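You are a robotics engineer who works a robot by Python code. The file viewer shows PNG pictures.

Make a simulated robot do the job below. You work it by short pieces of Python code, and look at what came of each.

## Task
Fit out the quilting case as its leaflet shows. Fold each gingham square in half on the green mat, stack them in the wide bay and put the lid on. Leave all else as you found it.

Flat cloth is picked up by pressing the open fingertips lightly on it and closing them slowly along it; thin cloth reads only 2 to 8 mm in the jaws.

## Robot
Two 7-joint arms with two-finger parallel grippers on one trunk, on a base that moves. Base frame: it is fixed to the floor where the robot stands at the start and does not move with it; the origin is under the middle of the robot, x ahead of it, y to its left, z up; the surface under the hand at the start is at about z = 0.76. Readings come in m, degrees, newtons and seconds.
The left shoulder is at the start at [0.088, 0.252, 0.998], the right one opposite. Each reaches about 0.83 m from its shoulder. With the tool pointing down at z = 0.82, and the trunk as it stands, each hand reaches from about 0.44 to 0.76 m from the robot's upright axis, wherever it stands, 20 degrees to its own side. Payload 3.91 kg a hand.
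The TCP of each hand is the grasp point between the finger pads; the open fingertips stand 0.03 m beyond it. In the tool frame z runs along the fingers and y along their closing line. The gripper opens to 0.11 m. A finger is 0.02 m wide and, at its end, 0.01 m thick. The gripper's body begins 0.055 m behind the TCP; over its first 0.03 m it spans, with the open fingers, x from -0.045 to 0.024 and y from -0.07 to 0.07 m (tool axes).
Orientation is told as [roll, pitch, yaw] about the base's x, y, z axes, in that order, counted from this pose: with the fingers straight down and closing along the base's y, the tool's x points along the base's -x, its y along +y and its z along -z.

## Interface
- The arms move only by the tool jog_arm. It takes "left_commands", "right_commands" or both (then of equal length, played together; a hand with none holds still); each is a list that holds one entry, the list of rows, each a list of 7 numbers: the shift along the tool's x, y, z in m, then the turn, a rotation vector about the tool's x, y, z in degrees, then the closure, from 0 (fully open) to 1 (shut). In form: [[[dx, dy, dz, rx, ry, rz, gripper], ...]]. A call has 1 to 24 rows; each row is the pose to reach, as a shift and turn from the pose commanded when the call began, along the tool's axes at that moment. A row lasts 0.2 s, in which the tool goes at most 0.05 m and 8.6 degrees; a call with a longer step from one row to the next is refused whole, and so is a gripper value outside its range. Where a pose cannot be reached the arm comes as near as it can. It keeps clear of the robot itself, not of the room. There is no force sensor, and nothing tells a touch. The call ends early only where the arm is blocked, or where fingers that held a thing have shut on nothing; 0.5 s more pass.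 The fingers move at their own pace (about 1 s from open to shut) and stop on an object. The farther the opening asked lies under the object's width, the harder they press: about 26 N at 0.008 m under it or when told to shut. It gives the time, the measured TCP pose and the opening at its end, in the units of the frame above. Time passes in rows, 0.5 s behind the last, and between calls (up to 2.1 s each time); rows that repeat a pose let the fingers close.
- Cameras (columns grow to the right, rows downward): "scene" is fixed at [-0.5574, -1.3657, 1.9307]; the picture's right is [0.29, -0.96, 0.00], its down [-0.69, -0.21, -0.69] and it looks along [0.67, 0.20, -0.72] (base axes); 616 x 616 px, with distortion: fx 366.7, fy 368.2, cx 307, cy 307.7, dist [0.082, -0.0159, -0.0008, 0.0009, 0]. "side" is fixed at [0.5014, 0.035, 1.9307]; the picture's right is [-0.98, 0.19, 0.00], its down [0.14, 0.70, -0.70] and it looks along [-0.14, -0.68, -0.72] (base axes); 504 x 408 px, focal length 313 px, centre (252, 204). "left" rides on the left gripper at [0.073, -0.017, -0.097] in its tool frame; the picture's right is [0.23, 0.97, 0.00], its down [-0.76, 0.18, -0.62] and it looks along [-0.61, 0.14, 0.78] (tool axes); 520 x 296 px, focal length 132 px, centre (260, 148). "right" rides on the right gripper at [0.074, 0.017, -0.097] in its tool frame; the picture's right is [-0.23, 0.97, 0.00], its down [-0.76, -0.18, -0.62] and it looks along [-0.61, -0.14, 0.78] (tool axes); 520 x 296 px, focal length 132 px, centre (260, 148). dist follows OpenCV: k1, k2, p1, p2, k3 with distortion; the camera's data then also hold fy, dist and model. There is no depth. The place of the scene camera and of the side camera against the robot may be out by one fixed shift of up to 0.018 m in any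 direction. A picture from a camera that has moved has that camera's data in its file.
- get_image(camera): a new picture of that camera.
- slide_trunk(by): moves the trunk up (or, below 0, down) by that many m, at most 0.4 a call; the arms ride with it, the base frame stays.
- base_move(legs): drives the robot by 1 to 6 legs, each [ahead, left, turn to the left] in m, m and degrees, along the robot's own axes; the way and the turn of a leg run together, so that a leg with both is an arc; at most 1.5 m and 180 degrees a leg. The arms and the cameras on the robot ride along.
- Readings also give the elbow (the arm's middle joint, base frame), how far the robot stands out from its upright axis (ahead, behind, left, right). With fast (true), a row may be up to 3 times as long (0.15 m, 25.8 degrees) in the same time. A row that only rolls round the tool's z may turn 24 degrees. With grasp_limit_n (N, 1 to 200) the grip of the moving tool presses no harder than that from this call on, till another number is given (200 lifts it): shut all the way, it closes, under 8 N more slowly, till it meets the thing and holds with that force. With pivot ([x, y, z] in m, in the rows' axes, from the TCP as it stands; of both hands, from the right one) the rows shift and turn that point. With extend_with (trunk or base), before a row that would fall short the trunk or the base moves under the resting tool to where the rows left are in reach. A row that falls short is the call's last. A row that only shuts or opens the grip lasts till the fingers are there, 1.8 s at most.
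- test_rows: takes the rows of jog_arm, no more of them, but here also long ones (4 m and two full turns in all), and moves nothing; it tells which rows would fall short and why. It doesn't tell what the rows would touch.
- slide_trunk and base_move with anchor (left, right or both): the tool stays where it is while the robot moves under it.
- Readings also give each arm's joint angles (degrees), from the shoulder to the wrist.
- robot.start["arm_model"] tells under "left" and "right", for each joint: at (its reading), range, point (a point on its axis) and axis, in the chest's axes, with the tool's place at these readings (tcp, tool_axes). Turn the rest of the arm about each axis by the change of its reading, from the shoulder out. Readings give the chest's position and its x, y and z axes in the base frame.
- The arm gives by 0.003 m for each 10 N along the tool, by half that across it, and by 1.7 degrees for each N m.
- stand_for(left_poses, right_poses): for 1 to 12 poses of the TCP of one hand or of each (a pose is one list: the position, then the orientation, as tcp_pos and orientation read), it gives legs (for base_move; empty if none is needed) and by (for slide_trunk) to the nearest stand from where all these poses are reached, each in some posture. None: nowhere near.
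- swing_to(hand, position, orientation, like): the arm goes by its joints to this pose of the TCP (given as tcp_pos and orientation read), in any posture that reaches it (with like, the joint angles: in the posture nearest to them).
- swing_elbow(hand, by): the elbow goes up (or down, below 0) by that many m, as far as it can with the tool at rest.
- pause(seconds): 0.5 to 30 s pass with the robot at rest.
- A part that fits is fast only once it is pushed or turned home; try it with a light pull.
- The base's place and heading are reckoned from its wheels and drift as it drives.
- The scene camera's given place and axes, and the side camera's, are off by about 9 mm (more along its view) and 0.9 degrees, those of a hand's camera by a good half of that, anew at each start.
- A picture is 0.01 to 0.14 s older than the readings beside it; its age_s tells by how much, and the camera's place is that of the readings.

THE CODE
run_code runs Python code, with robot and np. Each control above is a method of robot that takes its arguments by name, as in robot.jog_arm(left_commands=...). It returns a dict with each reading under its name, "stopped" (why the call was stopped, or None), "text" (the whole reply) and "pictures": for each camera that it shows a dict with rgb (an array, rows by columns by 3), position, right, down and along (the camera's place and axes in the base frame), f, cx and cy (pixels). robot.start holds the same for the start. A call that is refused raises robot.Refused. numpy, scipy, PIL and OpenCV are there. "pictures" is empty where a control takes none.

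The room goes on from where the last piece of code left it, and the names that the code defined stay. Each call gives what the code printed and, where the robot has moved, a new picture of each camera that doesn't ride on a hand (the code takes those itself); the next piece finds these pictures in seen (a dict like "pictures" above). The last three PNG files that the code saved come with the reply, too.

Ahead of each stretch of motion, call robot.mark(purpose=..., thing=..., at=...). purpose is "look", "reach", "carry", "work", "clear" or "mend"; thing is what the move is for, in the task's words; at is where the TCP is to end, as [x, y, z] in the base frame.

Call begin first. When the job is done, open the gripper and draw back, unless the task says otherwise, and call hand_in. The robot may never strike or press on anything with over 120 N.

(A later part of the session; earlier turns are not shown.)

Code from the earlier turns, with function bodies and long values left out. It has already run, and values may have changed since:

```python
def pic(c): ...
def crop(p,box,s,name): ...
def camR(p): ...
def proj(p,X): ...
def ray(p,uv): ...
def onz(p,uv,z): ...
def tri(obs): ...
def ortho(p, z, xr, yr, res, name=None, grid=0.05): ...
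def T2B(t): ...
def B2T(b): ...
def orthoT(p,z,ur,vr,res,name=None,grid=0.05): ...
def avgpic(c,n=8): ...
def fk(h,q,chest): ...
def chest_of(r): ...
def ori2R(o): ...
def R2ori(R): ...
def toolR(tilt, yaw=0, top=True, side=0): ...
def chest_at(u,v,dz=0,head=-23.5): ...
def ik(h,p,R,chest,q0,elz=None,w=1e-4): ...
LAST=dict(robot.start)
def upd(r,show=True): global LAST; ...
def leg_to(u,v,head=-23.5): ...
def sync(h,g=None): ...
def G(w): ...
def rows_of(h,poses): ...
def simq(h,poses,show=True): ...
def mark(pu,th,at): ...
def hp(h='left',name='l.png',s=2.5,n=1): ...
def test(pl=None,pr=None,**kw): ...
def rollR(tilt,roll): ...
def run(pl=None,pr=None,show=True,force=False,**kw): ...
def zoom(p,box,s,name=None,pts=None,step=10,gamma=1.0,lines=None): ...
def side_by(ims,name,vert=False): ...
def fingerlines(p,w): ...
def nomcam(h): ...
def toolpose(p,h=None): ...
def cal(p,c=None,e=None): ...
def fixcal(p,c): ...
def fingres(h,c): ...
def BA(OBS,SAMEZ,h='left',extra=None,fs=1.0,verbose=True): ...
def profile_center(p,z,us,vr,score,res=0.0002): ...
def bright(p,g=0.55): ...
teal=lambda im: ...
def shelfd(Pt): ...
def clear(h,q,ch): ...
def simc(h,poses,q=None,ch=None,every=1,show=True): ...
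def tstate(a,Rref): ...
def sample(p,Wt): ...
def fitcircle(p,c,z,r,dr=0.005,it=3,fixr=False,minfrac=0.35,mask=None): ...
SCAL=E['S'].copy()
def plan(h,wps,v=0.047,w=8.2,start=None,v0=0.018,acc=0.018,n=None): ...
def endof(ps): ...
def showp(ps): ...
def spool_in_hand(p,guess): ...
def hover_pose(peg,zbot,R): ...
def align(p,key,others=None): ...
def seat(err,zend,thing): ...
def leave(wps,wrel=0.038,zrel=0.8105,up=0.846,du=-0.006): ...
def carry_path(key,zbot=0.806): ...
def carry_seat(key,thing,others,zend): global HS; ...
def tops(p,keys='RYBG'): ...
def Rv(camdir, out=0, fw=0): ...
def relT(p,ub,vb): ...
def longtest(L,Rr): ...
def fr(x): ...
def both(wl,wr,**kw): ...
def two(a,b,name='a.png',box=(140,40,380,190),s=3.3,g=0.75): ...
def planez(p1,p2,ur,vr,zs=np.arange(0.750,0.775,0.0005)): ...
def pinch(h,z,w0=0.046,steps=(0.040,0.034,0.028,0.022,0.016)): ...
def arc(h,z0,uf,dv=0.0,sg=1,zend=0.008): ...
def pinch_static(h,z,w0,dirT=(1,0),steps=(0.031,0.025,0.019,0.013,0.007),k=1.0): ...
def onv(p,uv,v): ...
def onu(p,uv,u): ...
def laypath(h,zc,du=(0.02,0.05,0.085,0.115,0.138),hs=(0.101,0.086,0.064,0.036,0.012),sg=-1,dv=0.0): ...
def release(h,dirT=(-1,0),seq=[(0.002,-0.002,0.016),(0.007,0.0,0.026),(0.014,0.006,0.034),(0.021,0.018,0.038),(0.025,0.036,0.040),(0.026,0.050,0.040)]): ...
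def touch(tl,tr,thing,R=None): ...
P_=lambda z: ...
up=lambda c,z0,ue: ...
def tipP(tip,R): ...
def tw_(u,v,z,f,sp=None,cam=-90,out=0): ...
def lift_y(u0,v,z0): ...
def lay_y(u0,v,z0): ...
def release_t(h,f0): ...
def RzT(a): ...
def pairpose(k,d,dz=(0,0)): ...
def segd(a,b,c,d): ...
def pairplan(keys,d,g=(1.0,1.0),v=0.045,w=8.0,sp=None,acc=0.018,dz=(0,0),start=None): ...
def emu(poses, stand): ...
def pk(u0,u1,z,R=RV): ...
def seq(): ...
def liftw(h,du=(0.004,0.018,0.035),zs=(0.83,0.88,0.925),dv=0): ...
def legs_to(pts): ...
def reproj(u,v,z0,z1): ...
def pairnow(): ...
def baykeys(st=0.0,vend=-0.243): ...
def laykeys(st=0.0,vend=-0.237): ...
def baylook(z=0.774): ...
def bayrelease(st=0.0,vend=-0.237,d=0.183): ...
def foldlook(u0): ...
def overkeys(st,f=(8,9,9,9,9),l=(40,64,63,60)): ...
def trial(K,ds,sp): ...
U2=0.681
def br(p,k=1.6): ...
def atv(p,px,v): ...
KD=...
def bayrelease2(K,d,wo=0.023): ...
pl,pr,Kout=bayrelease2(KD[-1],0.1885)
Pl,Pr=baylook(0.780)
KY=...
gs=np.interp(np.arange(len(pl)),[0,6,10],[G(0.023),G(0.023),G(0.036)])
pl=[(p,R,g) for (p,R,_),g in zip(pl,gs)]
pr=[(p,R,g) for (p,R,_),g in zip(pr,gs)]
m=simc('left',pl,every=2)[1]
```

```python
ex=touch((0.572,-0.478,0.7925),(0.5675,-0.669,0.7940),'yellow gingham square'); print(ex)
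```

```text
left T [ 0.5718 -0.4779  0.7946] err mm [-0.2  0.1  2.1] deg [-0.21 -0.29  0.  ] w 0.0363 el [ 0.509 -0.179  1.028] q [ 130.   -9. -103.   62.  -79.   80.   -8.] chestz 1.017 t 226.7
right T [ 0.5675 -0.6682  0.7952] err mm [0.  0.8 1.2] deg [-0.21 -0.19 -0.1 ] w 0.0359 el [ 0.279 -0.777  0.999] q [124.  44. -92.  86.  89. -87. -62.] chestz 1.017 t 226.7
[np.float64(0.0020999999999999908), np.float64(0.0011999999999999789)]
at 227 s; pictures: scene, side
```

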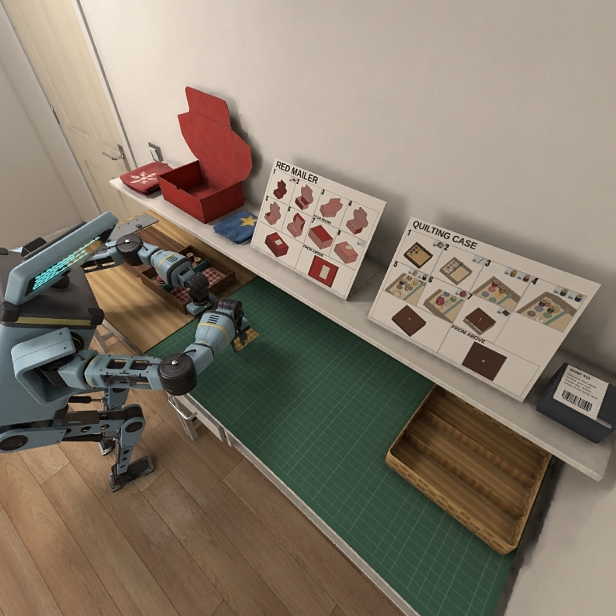

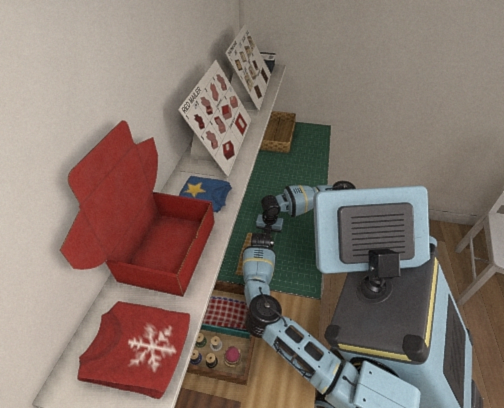

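```python
mark('reach','yellow gingham square',(0.588,-0.478,0.793))
run(pinch_static('left',0.7928,0.036),pinch_static('right',0.7935,0.036))
a=hp('left',None); b=hp('right',None)
two(a,b,'l.png',(130,0,390,200),2.5)
cc,psi,d=pairnow(); print(cc,psi,d)
KYL=[(*cc,psi,0,0,0,0),(cc[0]+0.003,cc[1],0.80,psi,7,0,1,0),(cc[0]+0.012,cc[1]+0.004,0.85,psi-4,26,0,4,0),(cc[0]+0.022,cc[1]+0.022,0.89,psi-18,44,0,6,1)]
KYC=[(0.635,-0.495,0.918,40,60,-2,7,4),(0.665,-0.44,0.930,14,65,-3,8,6),(0.679,-0.385,0.932,3,63,0,12,6),(U2,-0.342,0.924,0.8,59,3,18,6),(U2,-0.338,0.905,0.8,54,5,21,6),(U2,-0.351,0.886,0.8,49,5,22,6)]
pl,pr=trial(KYL+KYC,[d,d,d-0.001]+[d-0.002]*7,[0.008,0.03,0.03,0.035,0.035,0.028,0.026,0.018,0.012,0.006])
simc('left',pl,every=2)
```

```text
left T [ 0.5864 -0.4784  0.7948] err mm [-2.1 -0.4  2. ] deg [-0.39  0.21 -0.1 ] w 0.002 el [ 0.508 -0.182  1.024] q [ 130.   -9. -102.   57.  -79.   81.  -11.] chestz 1.0161 t 228.6
right T [ 0.5828 -0.6685  0.7956] err mm [-1.2  0.5  2.1] deg [ 0.01  0.2  -0.2 ] w 0.0068 el [ 0.292 -0.767  1.001] q [125.  42. -93.  81.  90. -87. -64.] chestz 1.0161 t 228.6
[ 0.5862 -0.5735  0.7631] 88.6503491215653 0.1910542854792847
26 min j6 -45 max step [ 4.  5. 11.  7.  6. 18.  6.] clear -0.052
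[ 0.588 -0.478  0.825] [ 135.   -8. -103.   62.  -81.   81.   -7.] e0.0000 el [ 0.506 -0.177  1.049] wr [ 0.568 -0.477  1.014] clear 0.058
[ 0.59  -0.476  0.861] [ 141.   -7. -105.   72.  -88.   79.    0.] e0.0000 el [ 0.502 -0.169  1.085] wr [ 0.53  -0.473  1.041] clear 0.069
[ 0.597 -0.472  0.885] [ 146.   -6. -107.   80.  -96.   77.    5.] e0.0000 el [ 0.5   -0.158  1.111] wr [ 0.504 -0.46   1.05 ] clear 0.082
[ 0.613 -0.46   0.907] [ 150.   -0. -109.   90. -108.   71.    6.] e0.0000 el [ 0.504 -0.128  1.132] wr [ 0.493 -0.425  1.05 ] clear 0.083
[ 0.636 -0.445  0.919] [ 151.    7. -112.   98. -120.   62.    3.] e0.0000 el [ 0.515 -0.085  1.137] wr [ 0.508 -0.379  1.043] clear 0.071
[ 0.667 -0.426  0.928] [ 149.   17. -114.  102. -131.   47.   -4.] e0.0000 el [ 0.527 -0.028  1.125] wr [ 0.548 -0.322  1.033] clear 0.047
[ 0.697 -0.412  0.934] [ 149.   24. -117.   98. -132.   26.  -16.] e0.0000 el [0.529 0.01  1.118] wr [ 0.601 -0.276  1.027] clear 0.017
[ 0.73  -0.401  0.94 ] [ 156.   19. -136.   87. -130.   -7.  -17.] e0.0000 el [ 0.515 -0.008  1.152] wr [ 0.67  -0.242  1.023] clear -0.020
[ 0.755 -0.387  0.943] [ 155.   15. -144.   73. -137.  -31.  -11.] e0.0000 el [ 0.518 -0.027  1.145] wr [ 0.729 -0.217  1.023] clear -0.040
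[ 0.772 -0.355  0.946] [ 154.   16. -147.   65. -145.  -44.   -8.] e0.0000 el [ 0.523 -0.023  1.136] wr [ 0.763 -0.186  1.031] clear -0.046
[ 0.774 -0.316  0.94 ] [ 156.   21. -147.   68. -152.  -44.   -6.] e0.0000 el [0.519 0.005 1.142] wr [ 0.762 -0.153  1.037] clear -0.052
[ 0.773 -0.313  0.922] [ 156.   20. -147.   70. -160.  -39.   -0.] e0.0000 el [0.518 0.004 1.145] wr [ 0.754 -0.16   1.034] clear -0.051
[ 0.773 -0.327  0.906] [ 155.   17. -147.   68. -164.  -38.    4.] e0.0031 el [ 0.521 -0.015  1.14 ] wr [ 0.754 -0.183  1.027] clear -0.045
at 229 s; pictures: scene, side, l.png
```

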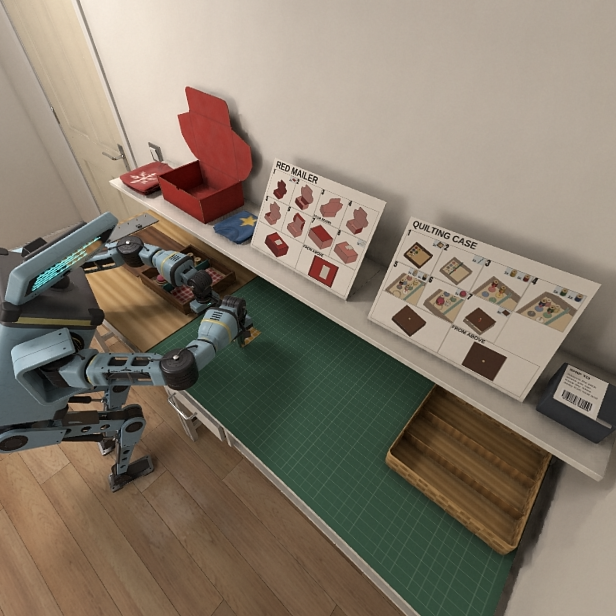

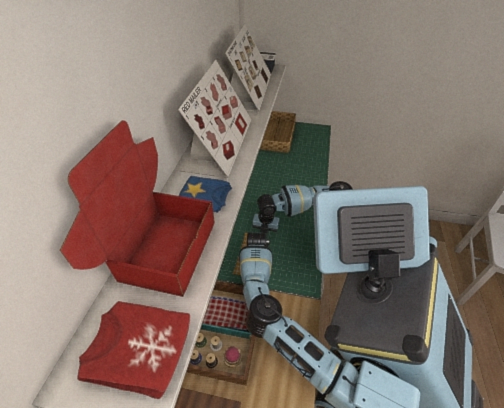

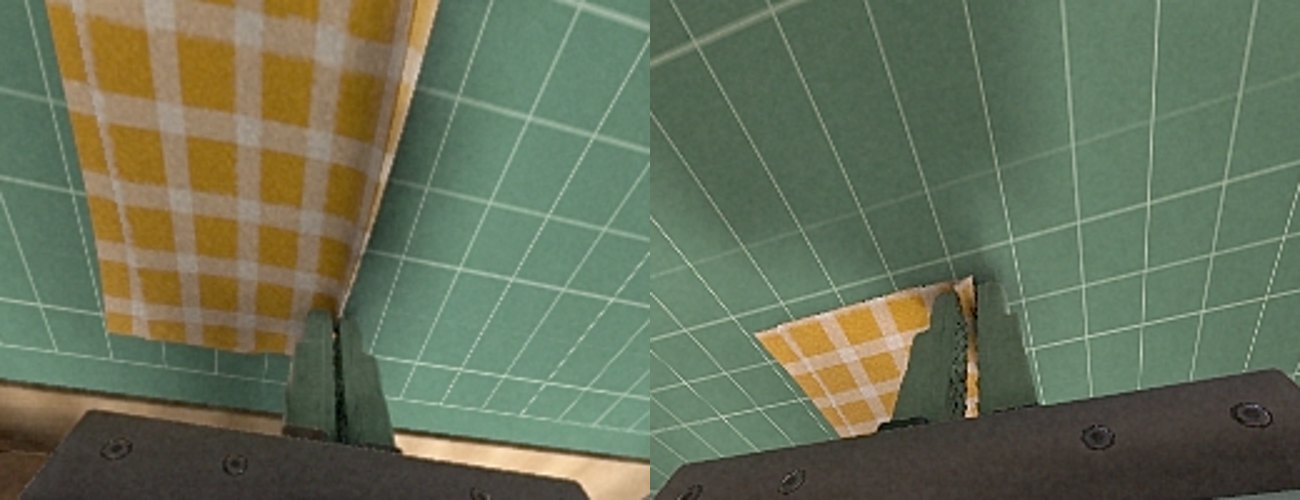

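```python
KYL=[(*cc,psi,0,0,0,0),(cc[0]+0.002,cc[1],0.80,psi,4,0,1,0),(cc[0]+0.006,cc[1]+0.004,0.85,psi-3,14,0,4,0),(cc[0]+0.010,cc[1]+0.014,0.89,psi-10,24,0,6,1)]
plA,prA=trial(KYL,[d,d,d-0.001,d-0.002],[0.008,0.03,0.03,0.01])
qA,m=simc('left',plA,every=3); print(simc('right',prA,show=False)[1])
KYC=[KYL[-1],(0.625,-0.505,0.916,46,48,0,7,4),(0.662,-0.445,0.930,16,64,-3,8,6),(0.679,-0.385,0.932,3,63,0,12,6),(U2,-0.342,0.924,0.8,59,3,18,6),(U2,-0.338,0.905,0.8,54,5,21,6),(U2,-0.351,0.886,0.8,49,5,22,6)]
plC,prC=pairplan(KYC,d-0.002,v=0.045,sp=[0.012,0.04,0.028,0.026,0.018,0.012,0.006],acc=0.01); print(len(plC))
ch=chest_of(LAST)
for elz in (1.06,1.03,1.0):
    q=qA
    for _ in range(3): q,e=ik('left',plA[-1][0],plA[-1][1],ch,q,elz=elz,w=1e-5)
    print('elz',elz,q.round(0),B2T(fk('left',q,ch)[2])[3].round(3)); print(simc('left',plC,q=q,every=4)[1])
```

```text
7 min j6 79 max step [4. 1. 0. 4. 3. 1. 2.] clear 0.049
[ 0.589 -0.477  0.855] [ 138.   -8. -102.   64.  -82.   83.   -6.] e0.0000 el [ 0.504 -0.173  1.069] wr [ 0.561 -0.476  1.043] clear 0.049
[ 0.6   -0.467  0.911] [ 146.   -4. -102.   75.  -89.   80.   -6.] e0.0000 el [ 0.503 -0.148  1.114] wr [ 0.53  -0.455  1.087] clear 0.061
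[ 0.603 -0.464  0.917] [ 147.   -3. -102.   77.  -90.   79.   -7.] e0.0000 el [ 0.504 -0.143  1.118] wr [ 0.527 -0.449  1.091] clear 0.062
0.030795881115402025
20
elz 1.06 [ 135.   -2.  -87.   77. -105.   92.   -8.] [ 0.521 -0.142  1.06 ]
[ 0.639 -0.441  0.929] [ 135.   10.  -89.   90. -116.   79.  -20.] e0.0000 el [ 0.54  -0.078  1.059] wr [ 0.537 -0.386  1.08 ] clear 0.048
[ 0.697 -0.413  0.939] [ 129.   26.  -87.   95. -119.   49.  -47.] e0.0000 el [0.547 0.015 1.026] wr [ 0.607 -0.287  1.049] clear 0.012
[ 0.753 -0.388  0.944] [ 116.   27.  -70.   74.  -76.   44. -118.] e0.0000 el [0.544 0.024 0.964] wr [ 0.722 -0.22   1.027] clear 0.018
[ 0.774 -0.317  0.941] [ 115.   31.  -64.   68.  -67.   59. -136.] e0.0000 el [0.54  0.048 0.964] wr [ 0.763 -0.153  1.037] clear 0.008
[ 0.773 -0.327  0.906] [ 118.   29.  -71.   68.  -75.   60. -130.] e0.0000 el [0.544 0.035 0.974] wr [ 0.754 -0.185  1.03 ] clear 0.015
0.007952695923242915
elz 1.03 [ 129.   -3.  -79.   77. -113.   98.  -10.] [ 0.523 -0.147  1.03 ]
[ 0.639 -0.441  0.929] [ 128.    9.  -81.   90. -122.   85.  -23.] e0.0000 el [ 0.543 -0.082  1.026] wr [ 0.537 -0.386  1.08 ] clear 0.050
[ 0.697 -0.413  0.939] [ 122.   25.  -78.   95. -122.   54.  -52.] e0.0000 el [0.548 0.011 0.994] wr [ 0.607 -0.287  1.049] clear 0.012
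[ 0.753 -0.388  0.944] [ 113.   26.  -63.   74.  -81.   47. -117.] e0.0000 el [0.543 0.018 0.948] wr [ 0.722 -0.22   1.027] clear 0.018
[ 0.774 -0.317  0.941] [ 112.   30.  -59.   68.  -72.   61. -135.] e0.0000 el [0.54  0.043 0.952] wr [ 0.763 -0.153  1.037] clear 0.008
[ 0.773 -0.327  0.906] [ 115.   28.  -65.   68.  -80.   63. -129.] e0.0000 el [0.543 0.03  0.961] wr [ 0.754 -0.185  1.03 ] clear 0.015
0.007949504213274124
elz 1.0 [ 123.   -4.  -71.   77. -122.  104.  -14.] [ 0.521 -0.154  1.   ]
[ 0.639 -0.441  0.929] [ 122.    8.  -73.   90. -128.   91.  -27.] e0.0000 el [ 0.542 -0.09   0.993] wr [ 0.537 -0.386  1.08 ] clear 0.053
[ 0.697 -0.413  0.939] [ 116.   23.  -69.   95. -126.   60.  -56.] e0.0000 el [0.546 0.002 0.961] wr [ 0.607 -0.287  1.049] clear 0.012
[ 0.753 -0.388  0.944] [ 109.   24.  -56.   74.  -87.   51. -116.] e0.0000 el [0.54  0.01  0.931] wr [ 0.722 -0.22   1.027] clear 0.018
[ 0.774 -0.317  0.941] [ 109.   28.  -52.   68.  -78.   65. -134.] e0.0000 el [0.539 0.035 0.938] wr [ 0.763 -0.153  1.037] clear 0.008
[ 0.773 -0.327  0.906] [ 112.   26.  -58.   68.  -85.   66. -129.] e0.0000 el [0.542 0.023 0.946] wr [ 0.754 -0.185  1.03 ] clear 0.015
0.007946408548940999
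at 229 s; pictures: none, as the robot has not moved
```

```python
mark('carry','yellow gingham square',B2T(plA[-1][0])); run(plA,prA)
by=1.05-B2T(LAST['left_elbow'])[2]; print(by)
if LAST['left_width']>0.001 and LAST['right_width']>0.001:
    upd(robot.swing_elbow(hand='left',by=float(by)))
a=hp('left',None); b=hp('right',None)
two(a,b,'l.png',(160,0,360,170),3.2)
```

```text
left T [ 0.6032 -0.4643  0.917 ] err mm [ 0.3  0.1 -0.4] deg [0.02 0.1  0.25] w 0.002 el [ 0.504 -0.143  1.12 ] q [ 147.   -3. -103.   77.  -90.   79.   -6.] chestz 1.0166 t 230.5
right T [ 0.5745 -0.6514  0.9201] err mm [0.  0.7 0.3] deg [ 0.08 -0.12  0.04] w 0.0018 el [ 0.277 -0.775  1.051] q [136.  44. -87.  88.  94. -95. -50.] chestz 1.0166 t 230.5
-0.07000000000000006
left T [ 0.6024 -0.4645  0.9176] w 0.002 elbowT [ 0.521 -0.143  1.061] q [134.6, -1.8, -86.8, 76.8, -105.2, 91.7, -8.2] ori [-23.7, 0.0, 55.3]
right T [ 0.574  -0.6512  0.9197] w 0.0018 elbowT [ 0.276 -0.774  1.054] q [135.8, 44.2, -88.0, 88.1, 94.2, -94.2, -49.6] ori [-6.0, -1.1, 55.3]
t 231.7 base [-0.0349, -0.2409, -38.4] chest [0.0204, -0.2893, 1.0177]
at 232 s; pictures: scene, side, l.png
```

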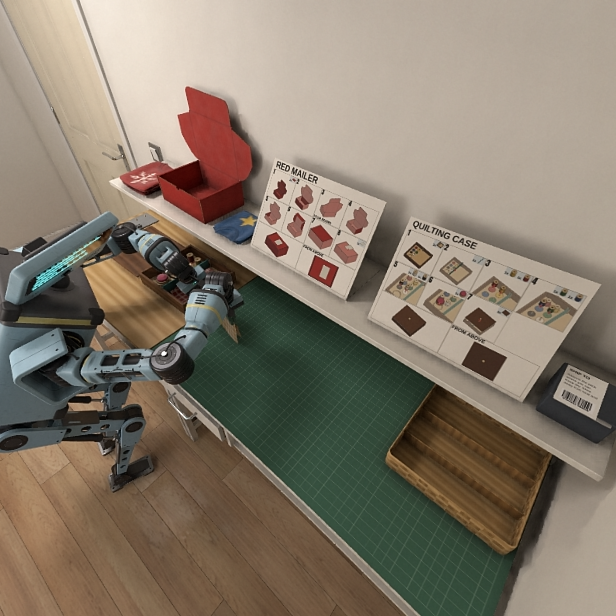

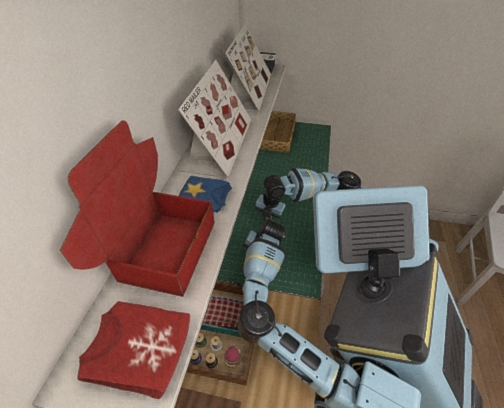

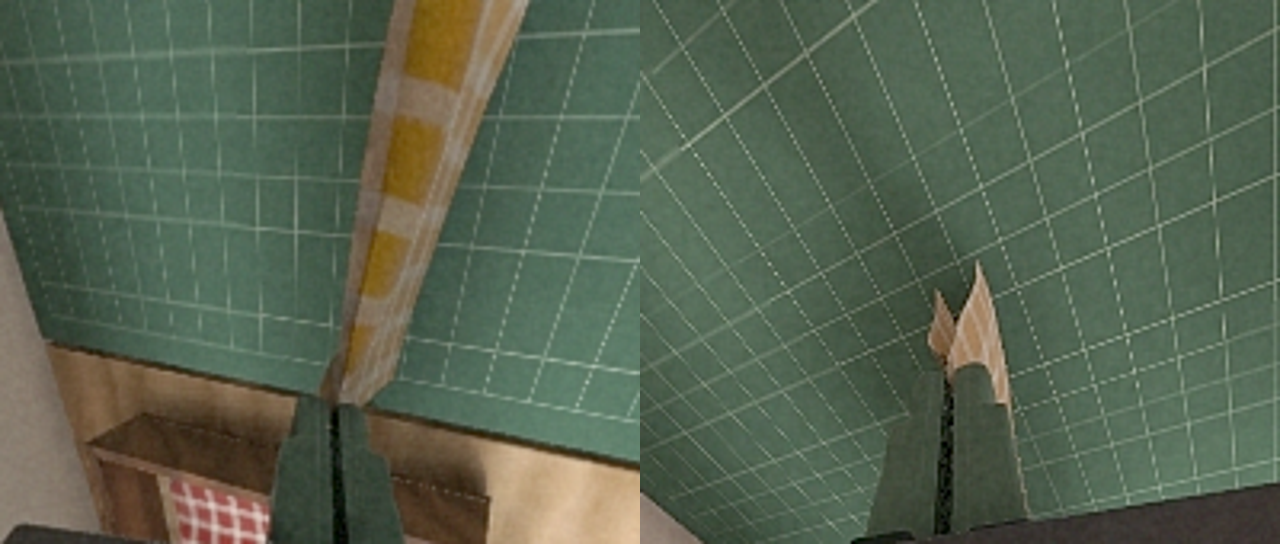

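```python
sync('left',1.0); sync('right',1.0)
Pr=cal(hp('right',None,n=6)); crop(Pr,(230,70,300,135),16,'r.png')
S=avgpic('scene',4); crop(S,(205,300,260,355),18,'s.png')
tip=B2T(Pr['tp']+0.03*Pr['tR'][:,2]); e=np.array([np.cos(np.radians(78.6)),np.sin(np.radians(78.6)),0]); print(tip)
for px in [(160+(937-640)/3.2,290/3.2),(160+(978-640)/3.2,262/3.2)]:
    for z in (0.77,0.78,0.79,0.80,0.81):
        P=B2T(onz(Pr,px,z)); print(z,'along %.4f across %.4f len %.4f'%((P-tip)@e,(P-tip)@np.array([e[1],-e[0],0]),tip[2]-z),end=' | ')
    print()
```

```text
[ 0.5781 -0.6523  0.8898]
0.77 along -0.0008 across 0.0249 len 0.1198 | 0.78 along -0.0035 across 0.0226 len 0.1098 | 0.79 along -0.0063 across 0.0204 len 0.0998 | 0.8 along -0.0090 across 0.0181 len 0.0898 | 0.81 along -0.0118 across 0.0158 len 0.0798 | 
0.77 along -0.0101 across -0.0004 len 0.1198 | 0.78 along -0.0124 across -0.0016 len 0.1098 | 0.79 along -0.0148 across -0.0028 len 0.0998 | 0.8 along -0.0172 across -0.0040 len 0.0898 | 0.81 along -0.0195 across -0.0052 len 0.0798 |
at 233 s; pictures: r.png, s.png
```

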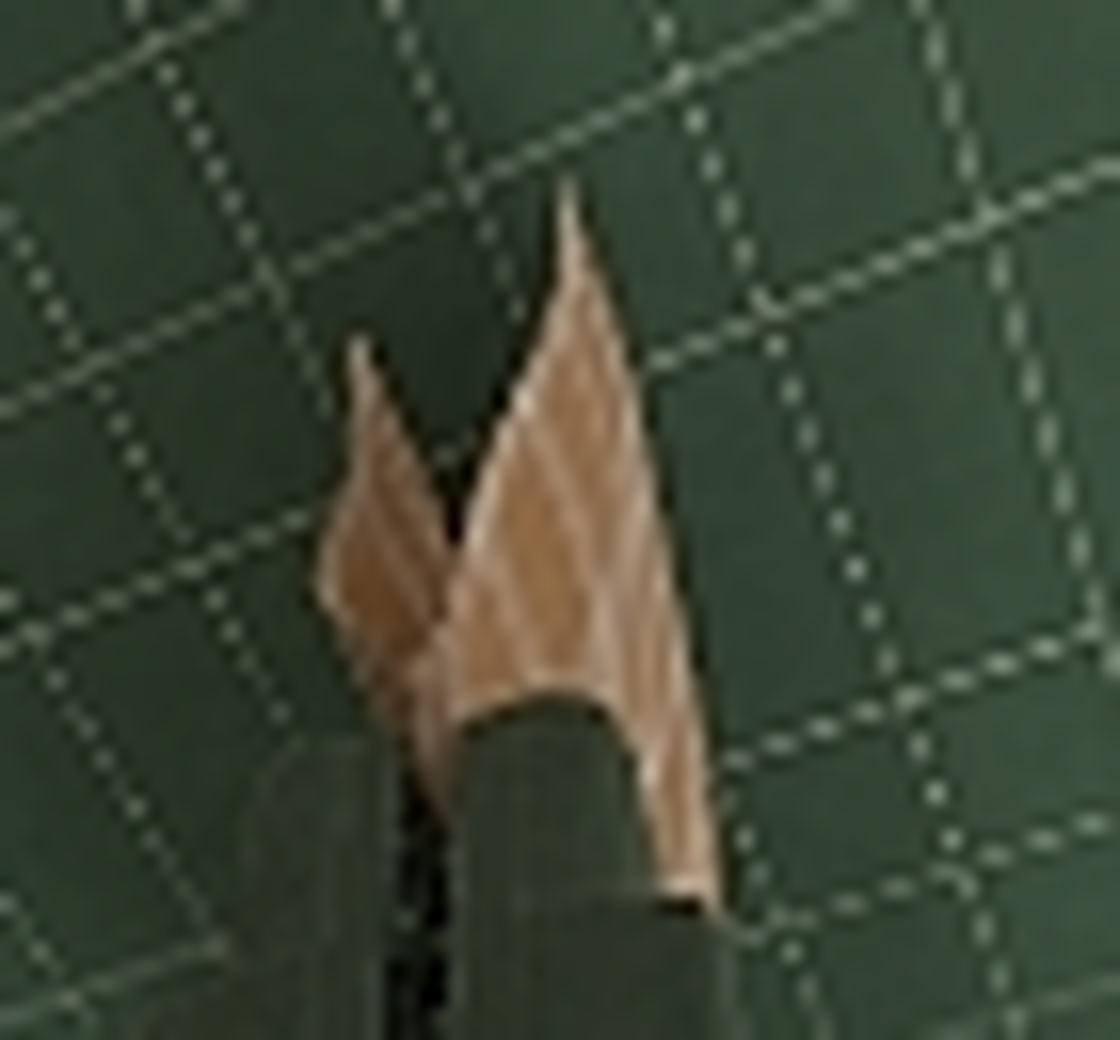

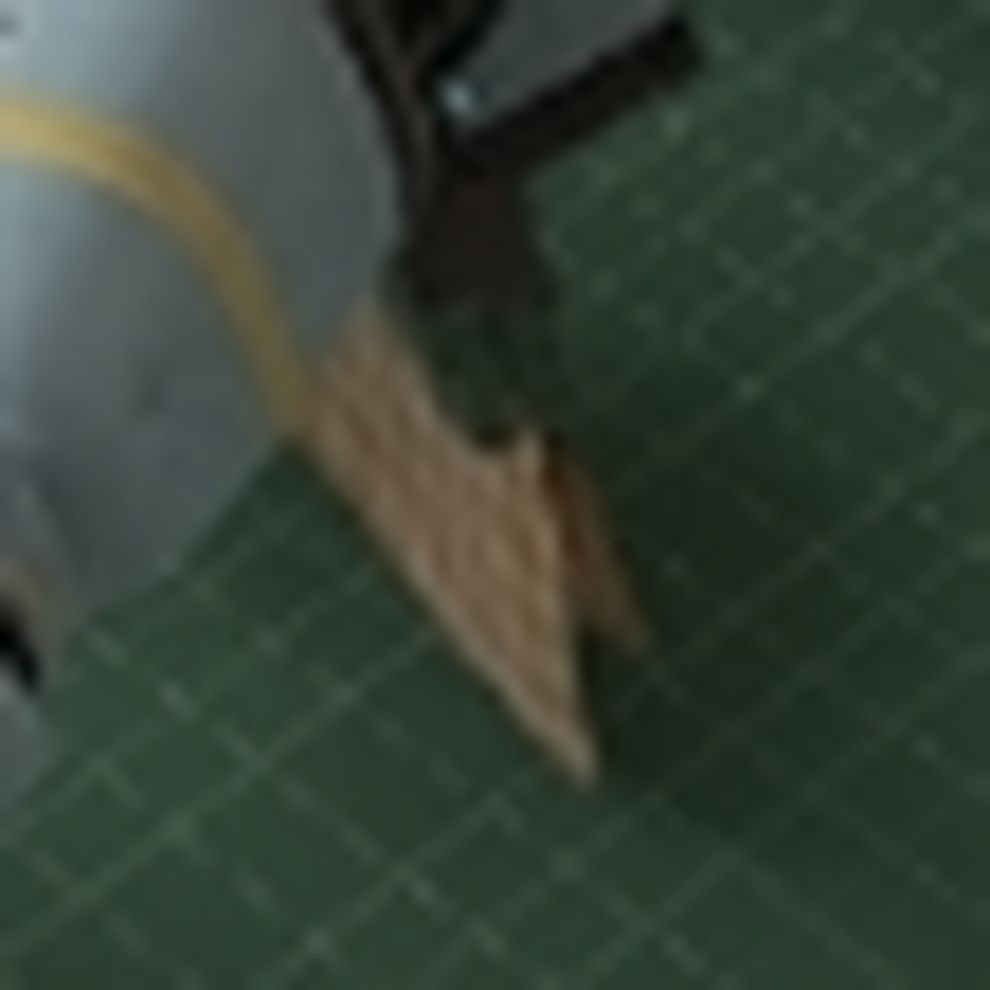

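```python
Sx=fixcal(S,SCAL)
Sx=dict(Sx); Sx['position']=np.array(Sx['position'])+T2B([0.008,0.007,0])
print('tip proj',(proj(Sx,T2B(tip))-[205,300])*18)
for nm,ps,pr_ in [('top',(655,655),(358,335)),('bottom',(595,790),(570,172))]:
    r=tri([(Sx,(205+ps[0]/18,300+ps[1]/18)),(Pr,(230+pr_[0]/16,70+pr_[1]/16))]); print(nm,r)
```

```text
tip proj [486.6791 408.0147]
top (array([ 0.282 , -0.8484,  0.8007]), [array([-0.5,  0.2]), array([-1.5,  0.1])])
bottom (array([ 0.2627, -0.8398,  0.774 ]), [array([-0.4,  0.1]), array([-0.9, -0.1])])
at 233 s; pictures: none, as the robot has not moved
```

```python
cc,psi,d=pairnow(); print(cc,psi,d,KYL[-1])
KYC=[KYL[-1],(0.625,-0.505,0.92,46,50,0,7,4),(0.662,-0.445,0.938,16,67,-3,8,6),(0.679,-0.385,0.943,3,68,0,12,6),(U2,-0.343,0.935,0.8,64,3,16,6),(U2,-0.335,0.913,0.8,57,5,18,6),(U2,-0.350,0.898,0.8,53,5,19,6)]
dY=0.189
pl,pr=trial(KYC,dY,[0.012,0.04,0.028,0.026,0.018,0.012,0.006]); m=simc('left',pl,every=4)[1]; mr=simc('right',pr,show=False)[1]; print(m,mr)
if m>0.003 and mr>0.01:
    mark('carry','yellow gingham square',B2T(pl[-1][0])); run(pl,pr)
    print(clear('left',np.array(LAST['left_joint angles']),chest_of(LAST)))
    Pl=cal(hp('left',None,n=3)); Pr=cal(hp('right',None,n=3)); crop(br(Pl,1.3),(230,0,400,170),7,'l.png'); crop(Pr,(200,50,360,170),8,'r.png')
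```

```text
[ 0.5957 -0.5591  0.89  ] 78.64152840648981 0.1881015555209628 (np.float64(0.59625), np.float64(-0.5595), 0.89, np.float64(78.6503491215653), 24, 0, 6, 1)
20 min j6 31 max step [ 6.  5.  9.  7. 16. 10. 24.] clear 0.010
[ 0.638 -0.441  0.93 ] [ 135.   10.  -89.   91. -117.   79.  -19.] e0.0000 el [ 0.54  -0.077  1.062] wr [ 0.534 -0.385  1.079] clear 0.050
[ 0.696 -0.412  0.943] [ 129.   27.  -88.   96. -122.   47.  -45.] e0.0000 el [0.547 0.019 1.029] wr [ 0.603 -0.284  1.048] clear 0.015
[ 0.752 -0.388  0.951] [ 115.   28.  -69.   75.  -74.   41. -120.] e0.0000 el [0.543 0.029 0.961] wr [ 0.721 -0.215  1.024] clear 0.021
[ 0.774 -0.315  0.948] [ 113.   32.  -62.   69.  -65.   56. -138.] e0.0000 el [0.538 0.055 0.957] wr [ 0.762 -0.145  1.031] clear 0.014
[ 0.773 -0.325  0.916] [ 117.   30.  -69.   69.  -73.   57. -131.] e0.0000 el [0.542 0.043 0.971] wr [ 0.754 -0.174  1.03 ] clear 0.015
0.010135608267085087 0.032305172619647875
left T [ 0.7735 -0.3246  0.916 ] err mm [0.9 0.3 0. ] deg [-0.26 -0.42 -0.11] w 0.002 el [0.543 0.047 0.981] q [ 119.   31.  -74.   69.  -69.   55. -133.] chestz 1.017 t 237.0
right T [ 0.5845 -0.3424  0.926 ] err mm [ 1.3 -0.8 -0.2] deg [0.09 0.08 0.05] w 0.0018 el [ 0.402 -0.544  1.104] q [ 143.   -3.  -95.   77.   94. -102.   60.] chestz 1.017 t 237.0
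0.016085841823707696
at 237 s; pictures: scene, side, l.png, r.png
```

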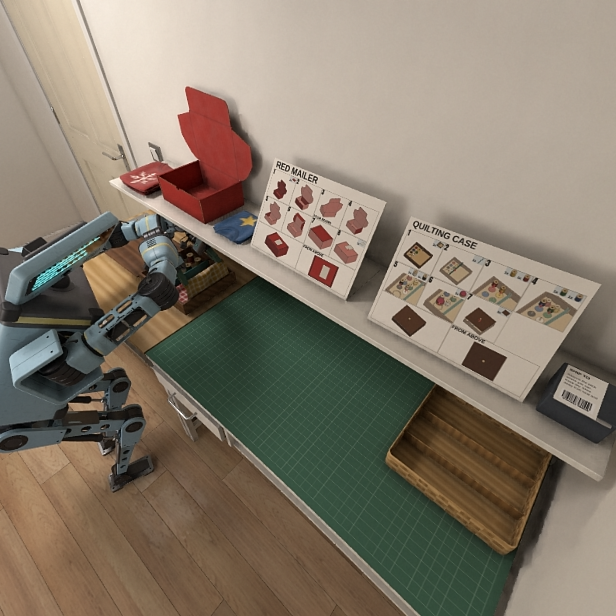

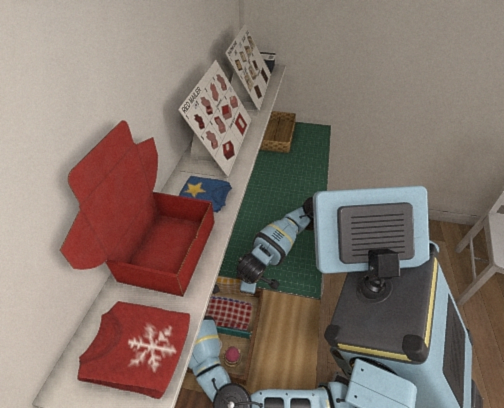

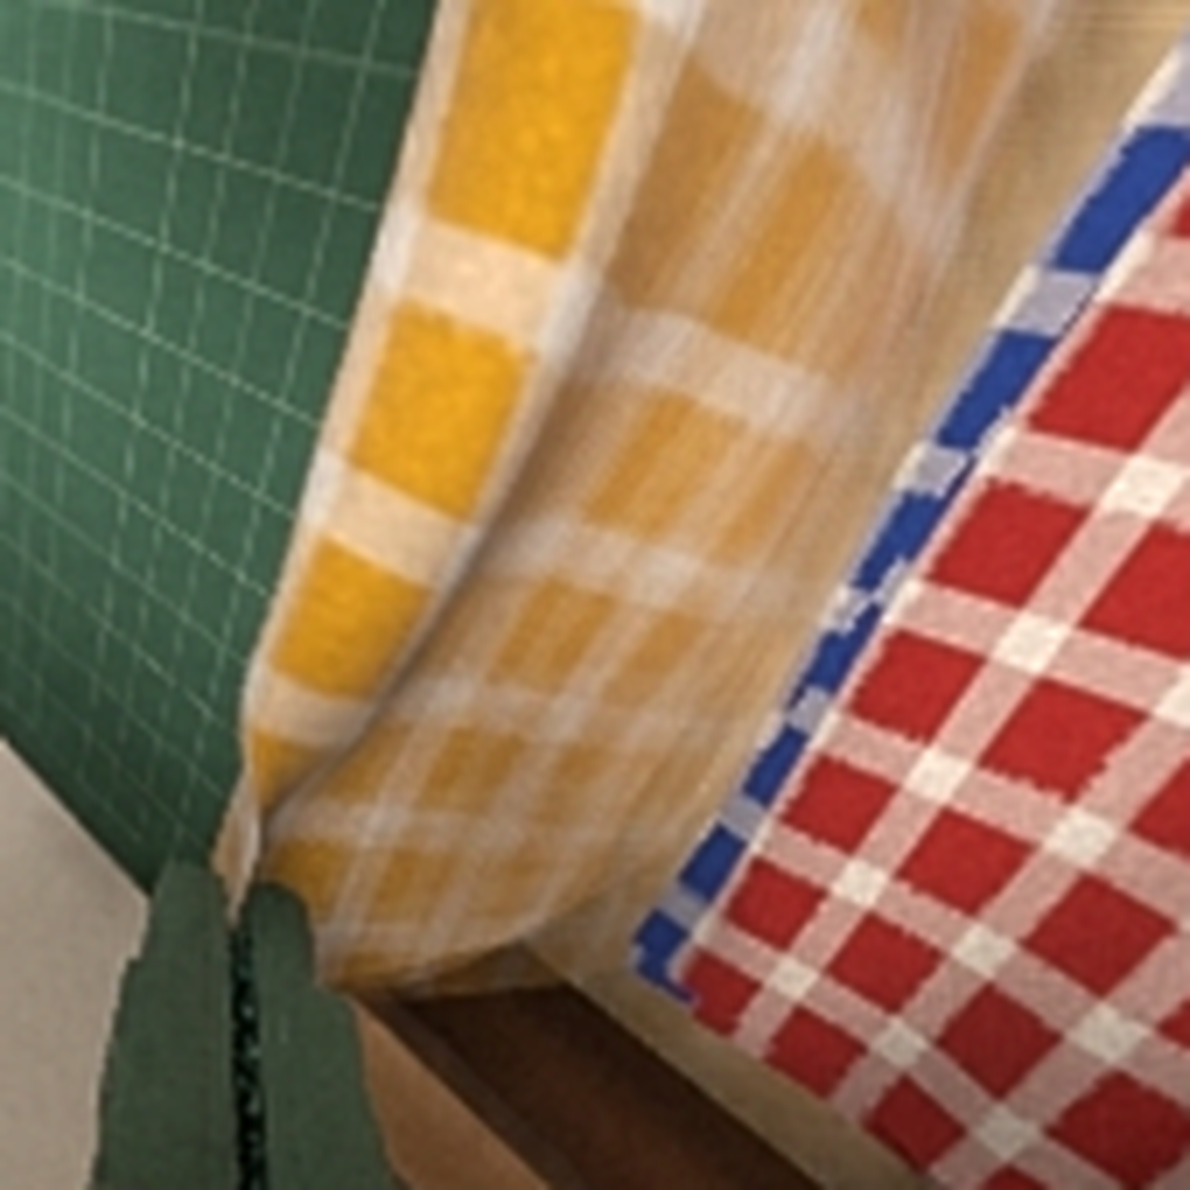

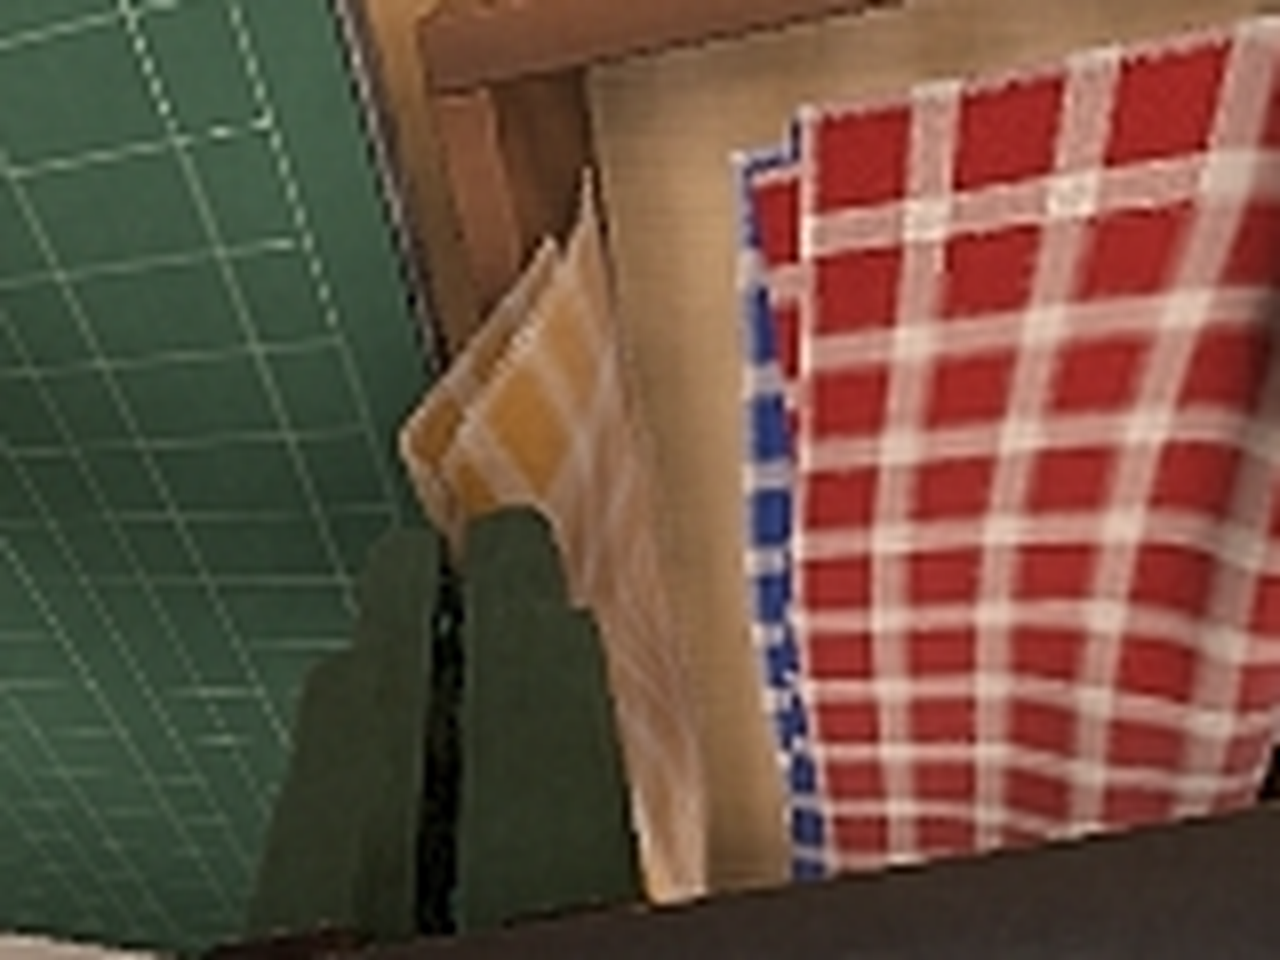

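```python
Pl=cal(hp('left',None,n=1)); Pl2=cal(hp('left',None,n=1)); Pr=cal(hp('right',None,n=1))
two(br(Pl,1.3),br(Pl2,1.3),'l.png',(230,0,400,170),4); crop(Pr,(200,50,360,170),8,'r.png')
```

```text
at 238 s; pictures: l.png, r.png
```

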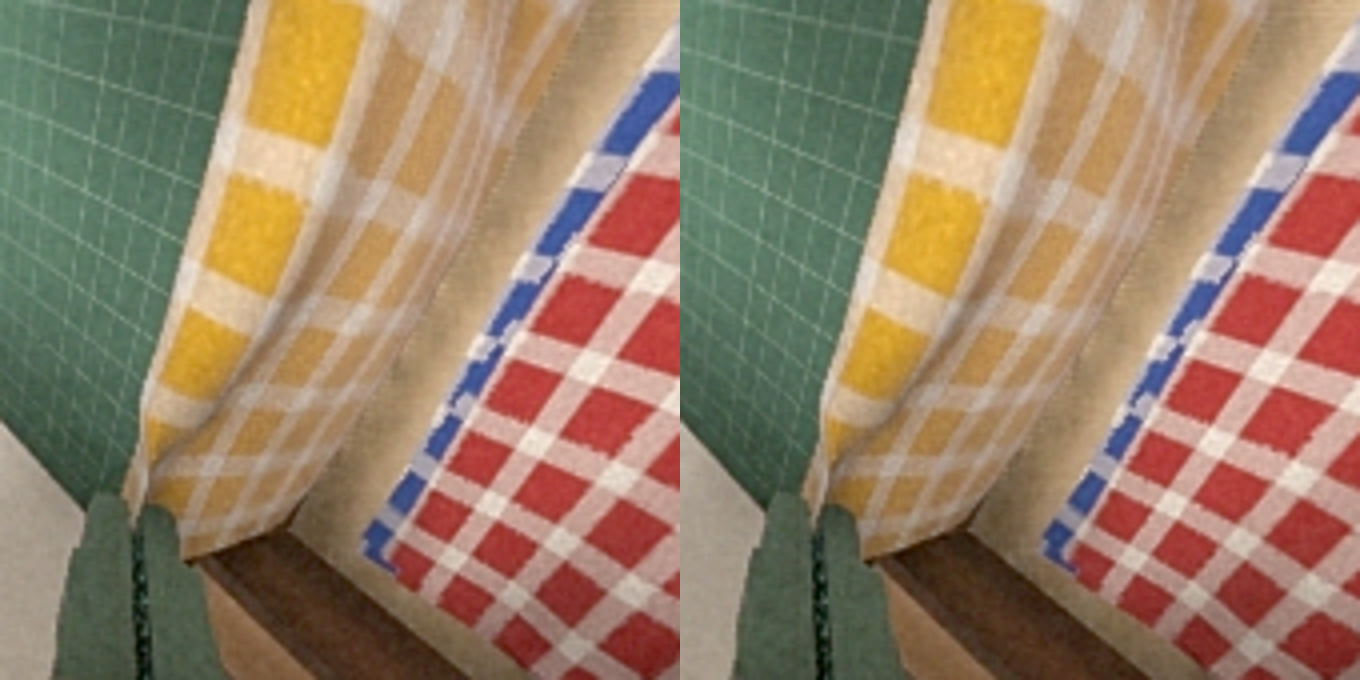

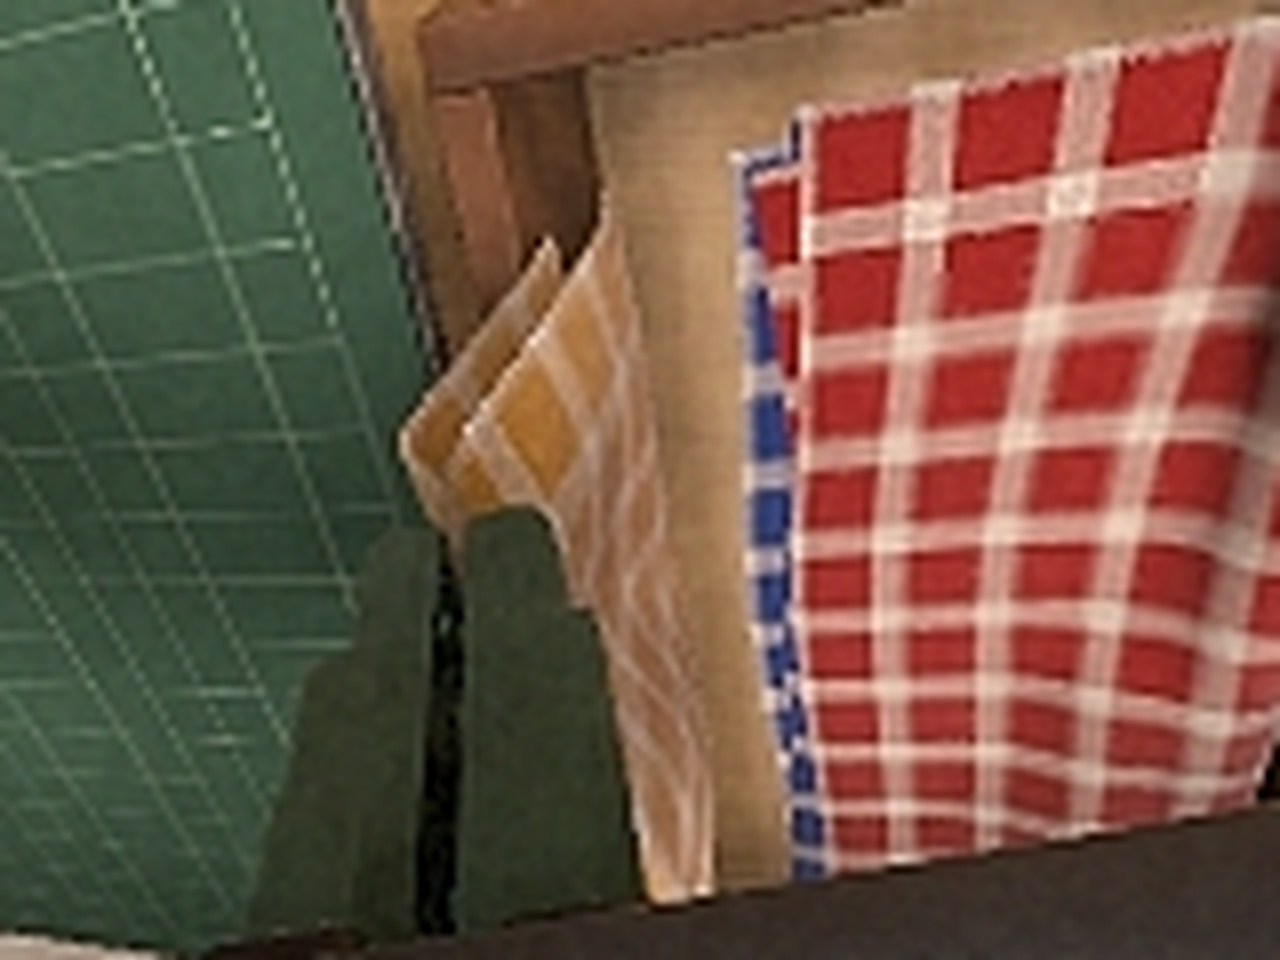

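```python
KD=[KYC[-1],(U2,-0.339,0.891,0.8,51,5,18,6),(U2,-0.330,0.879,0.8,47,5,17,6),(U2,-0.323,0.867,0.8,43,5,16,6),(U2,-0.304,0.859,0.8,40,5,15,6),(U2,-0.284,0.847,0.8,34,5,13,5),(U2,-0.265,0.827,0.8,25,5,9,5),(U2,-0.250,0.806,0.8,14,4,4,4)]
pl,pr=pairplan(KD,dY,v=0.022,w=6,sp=[0.008,0.012,0.012,0.012,0.018,0.02,0.018,0.006],acc=0.006); m=simc('left',pl,show=False)[1]; print(len(pl),m)
mark('carry','yellow gingham square',B2T(pl[-1][0])); run(pl,pr)
Pl,Pr=baylook(0.785); crop(Pr,(175,85,285,160),12,'r.png'); crop(br(Pl,1.5),(140,0,330,170),6.5,'c.png')
```

```text
11 0.011717078329706199
left T [ 0.7742 -0.2427  0.8357] err mm [ 0.9 -1.3  0.7] deg [ 0.15 -0.41 -0.06] w 0.002 el [0.547 0.027 1.017] q [ 128.   28.  -92.   65.  -83.   76. -127.] chestz 1.0174 t 241.1
right T [ 0.5853 -0.2497  0.8348] err mm [ 0.9 -0.5 -1.1] deg [-0.19 -0.11  0.21] w 0.0018 el [ 0.417 -0.502  1.041] q [132. -10. -96.  71.  93. -88.  65.] chestz 1.0174 t 241.1
at 241 s; pictures: scene, side, l.png, r.png, c.png
```

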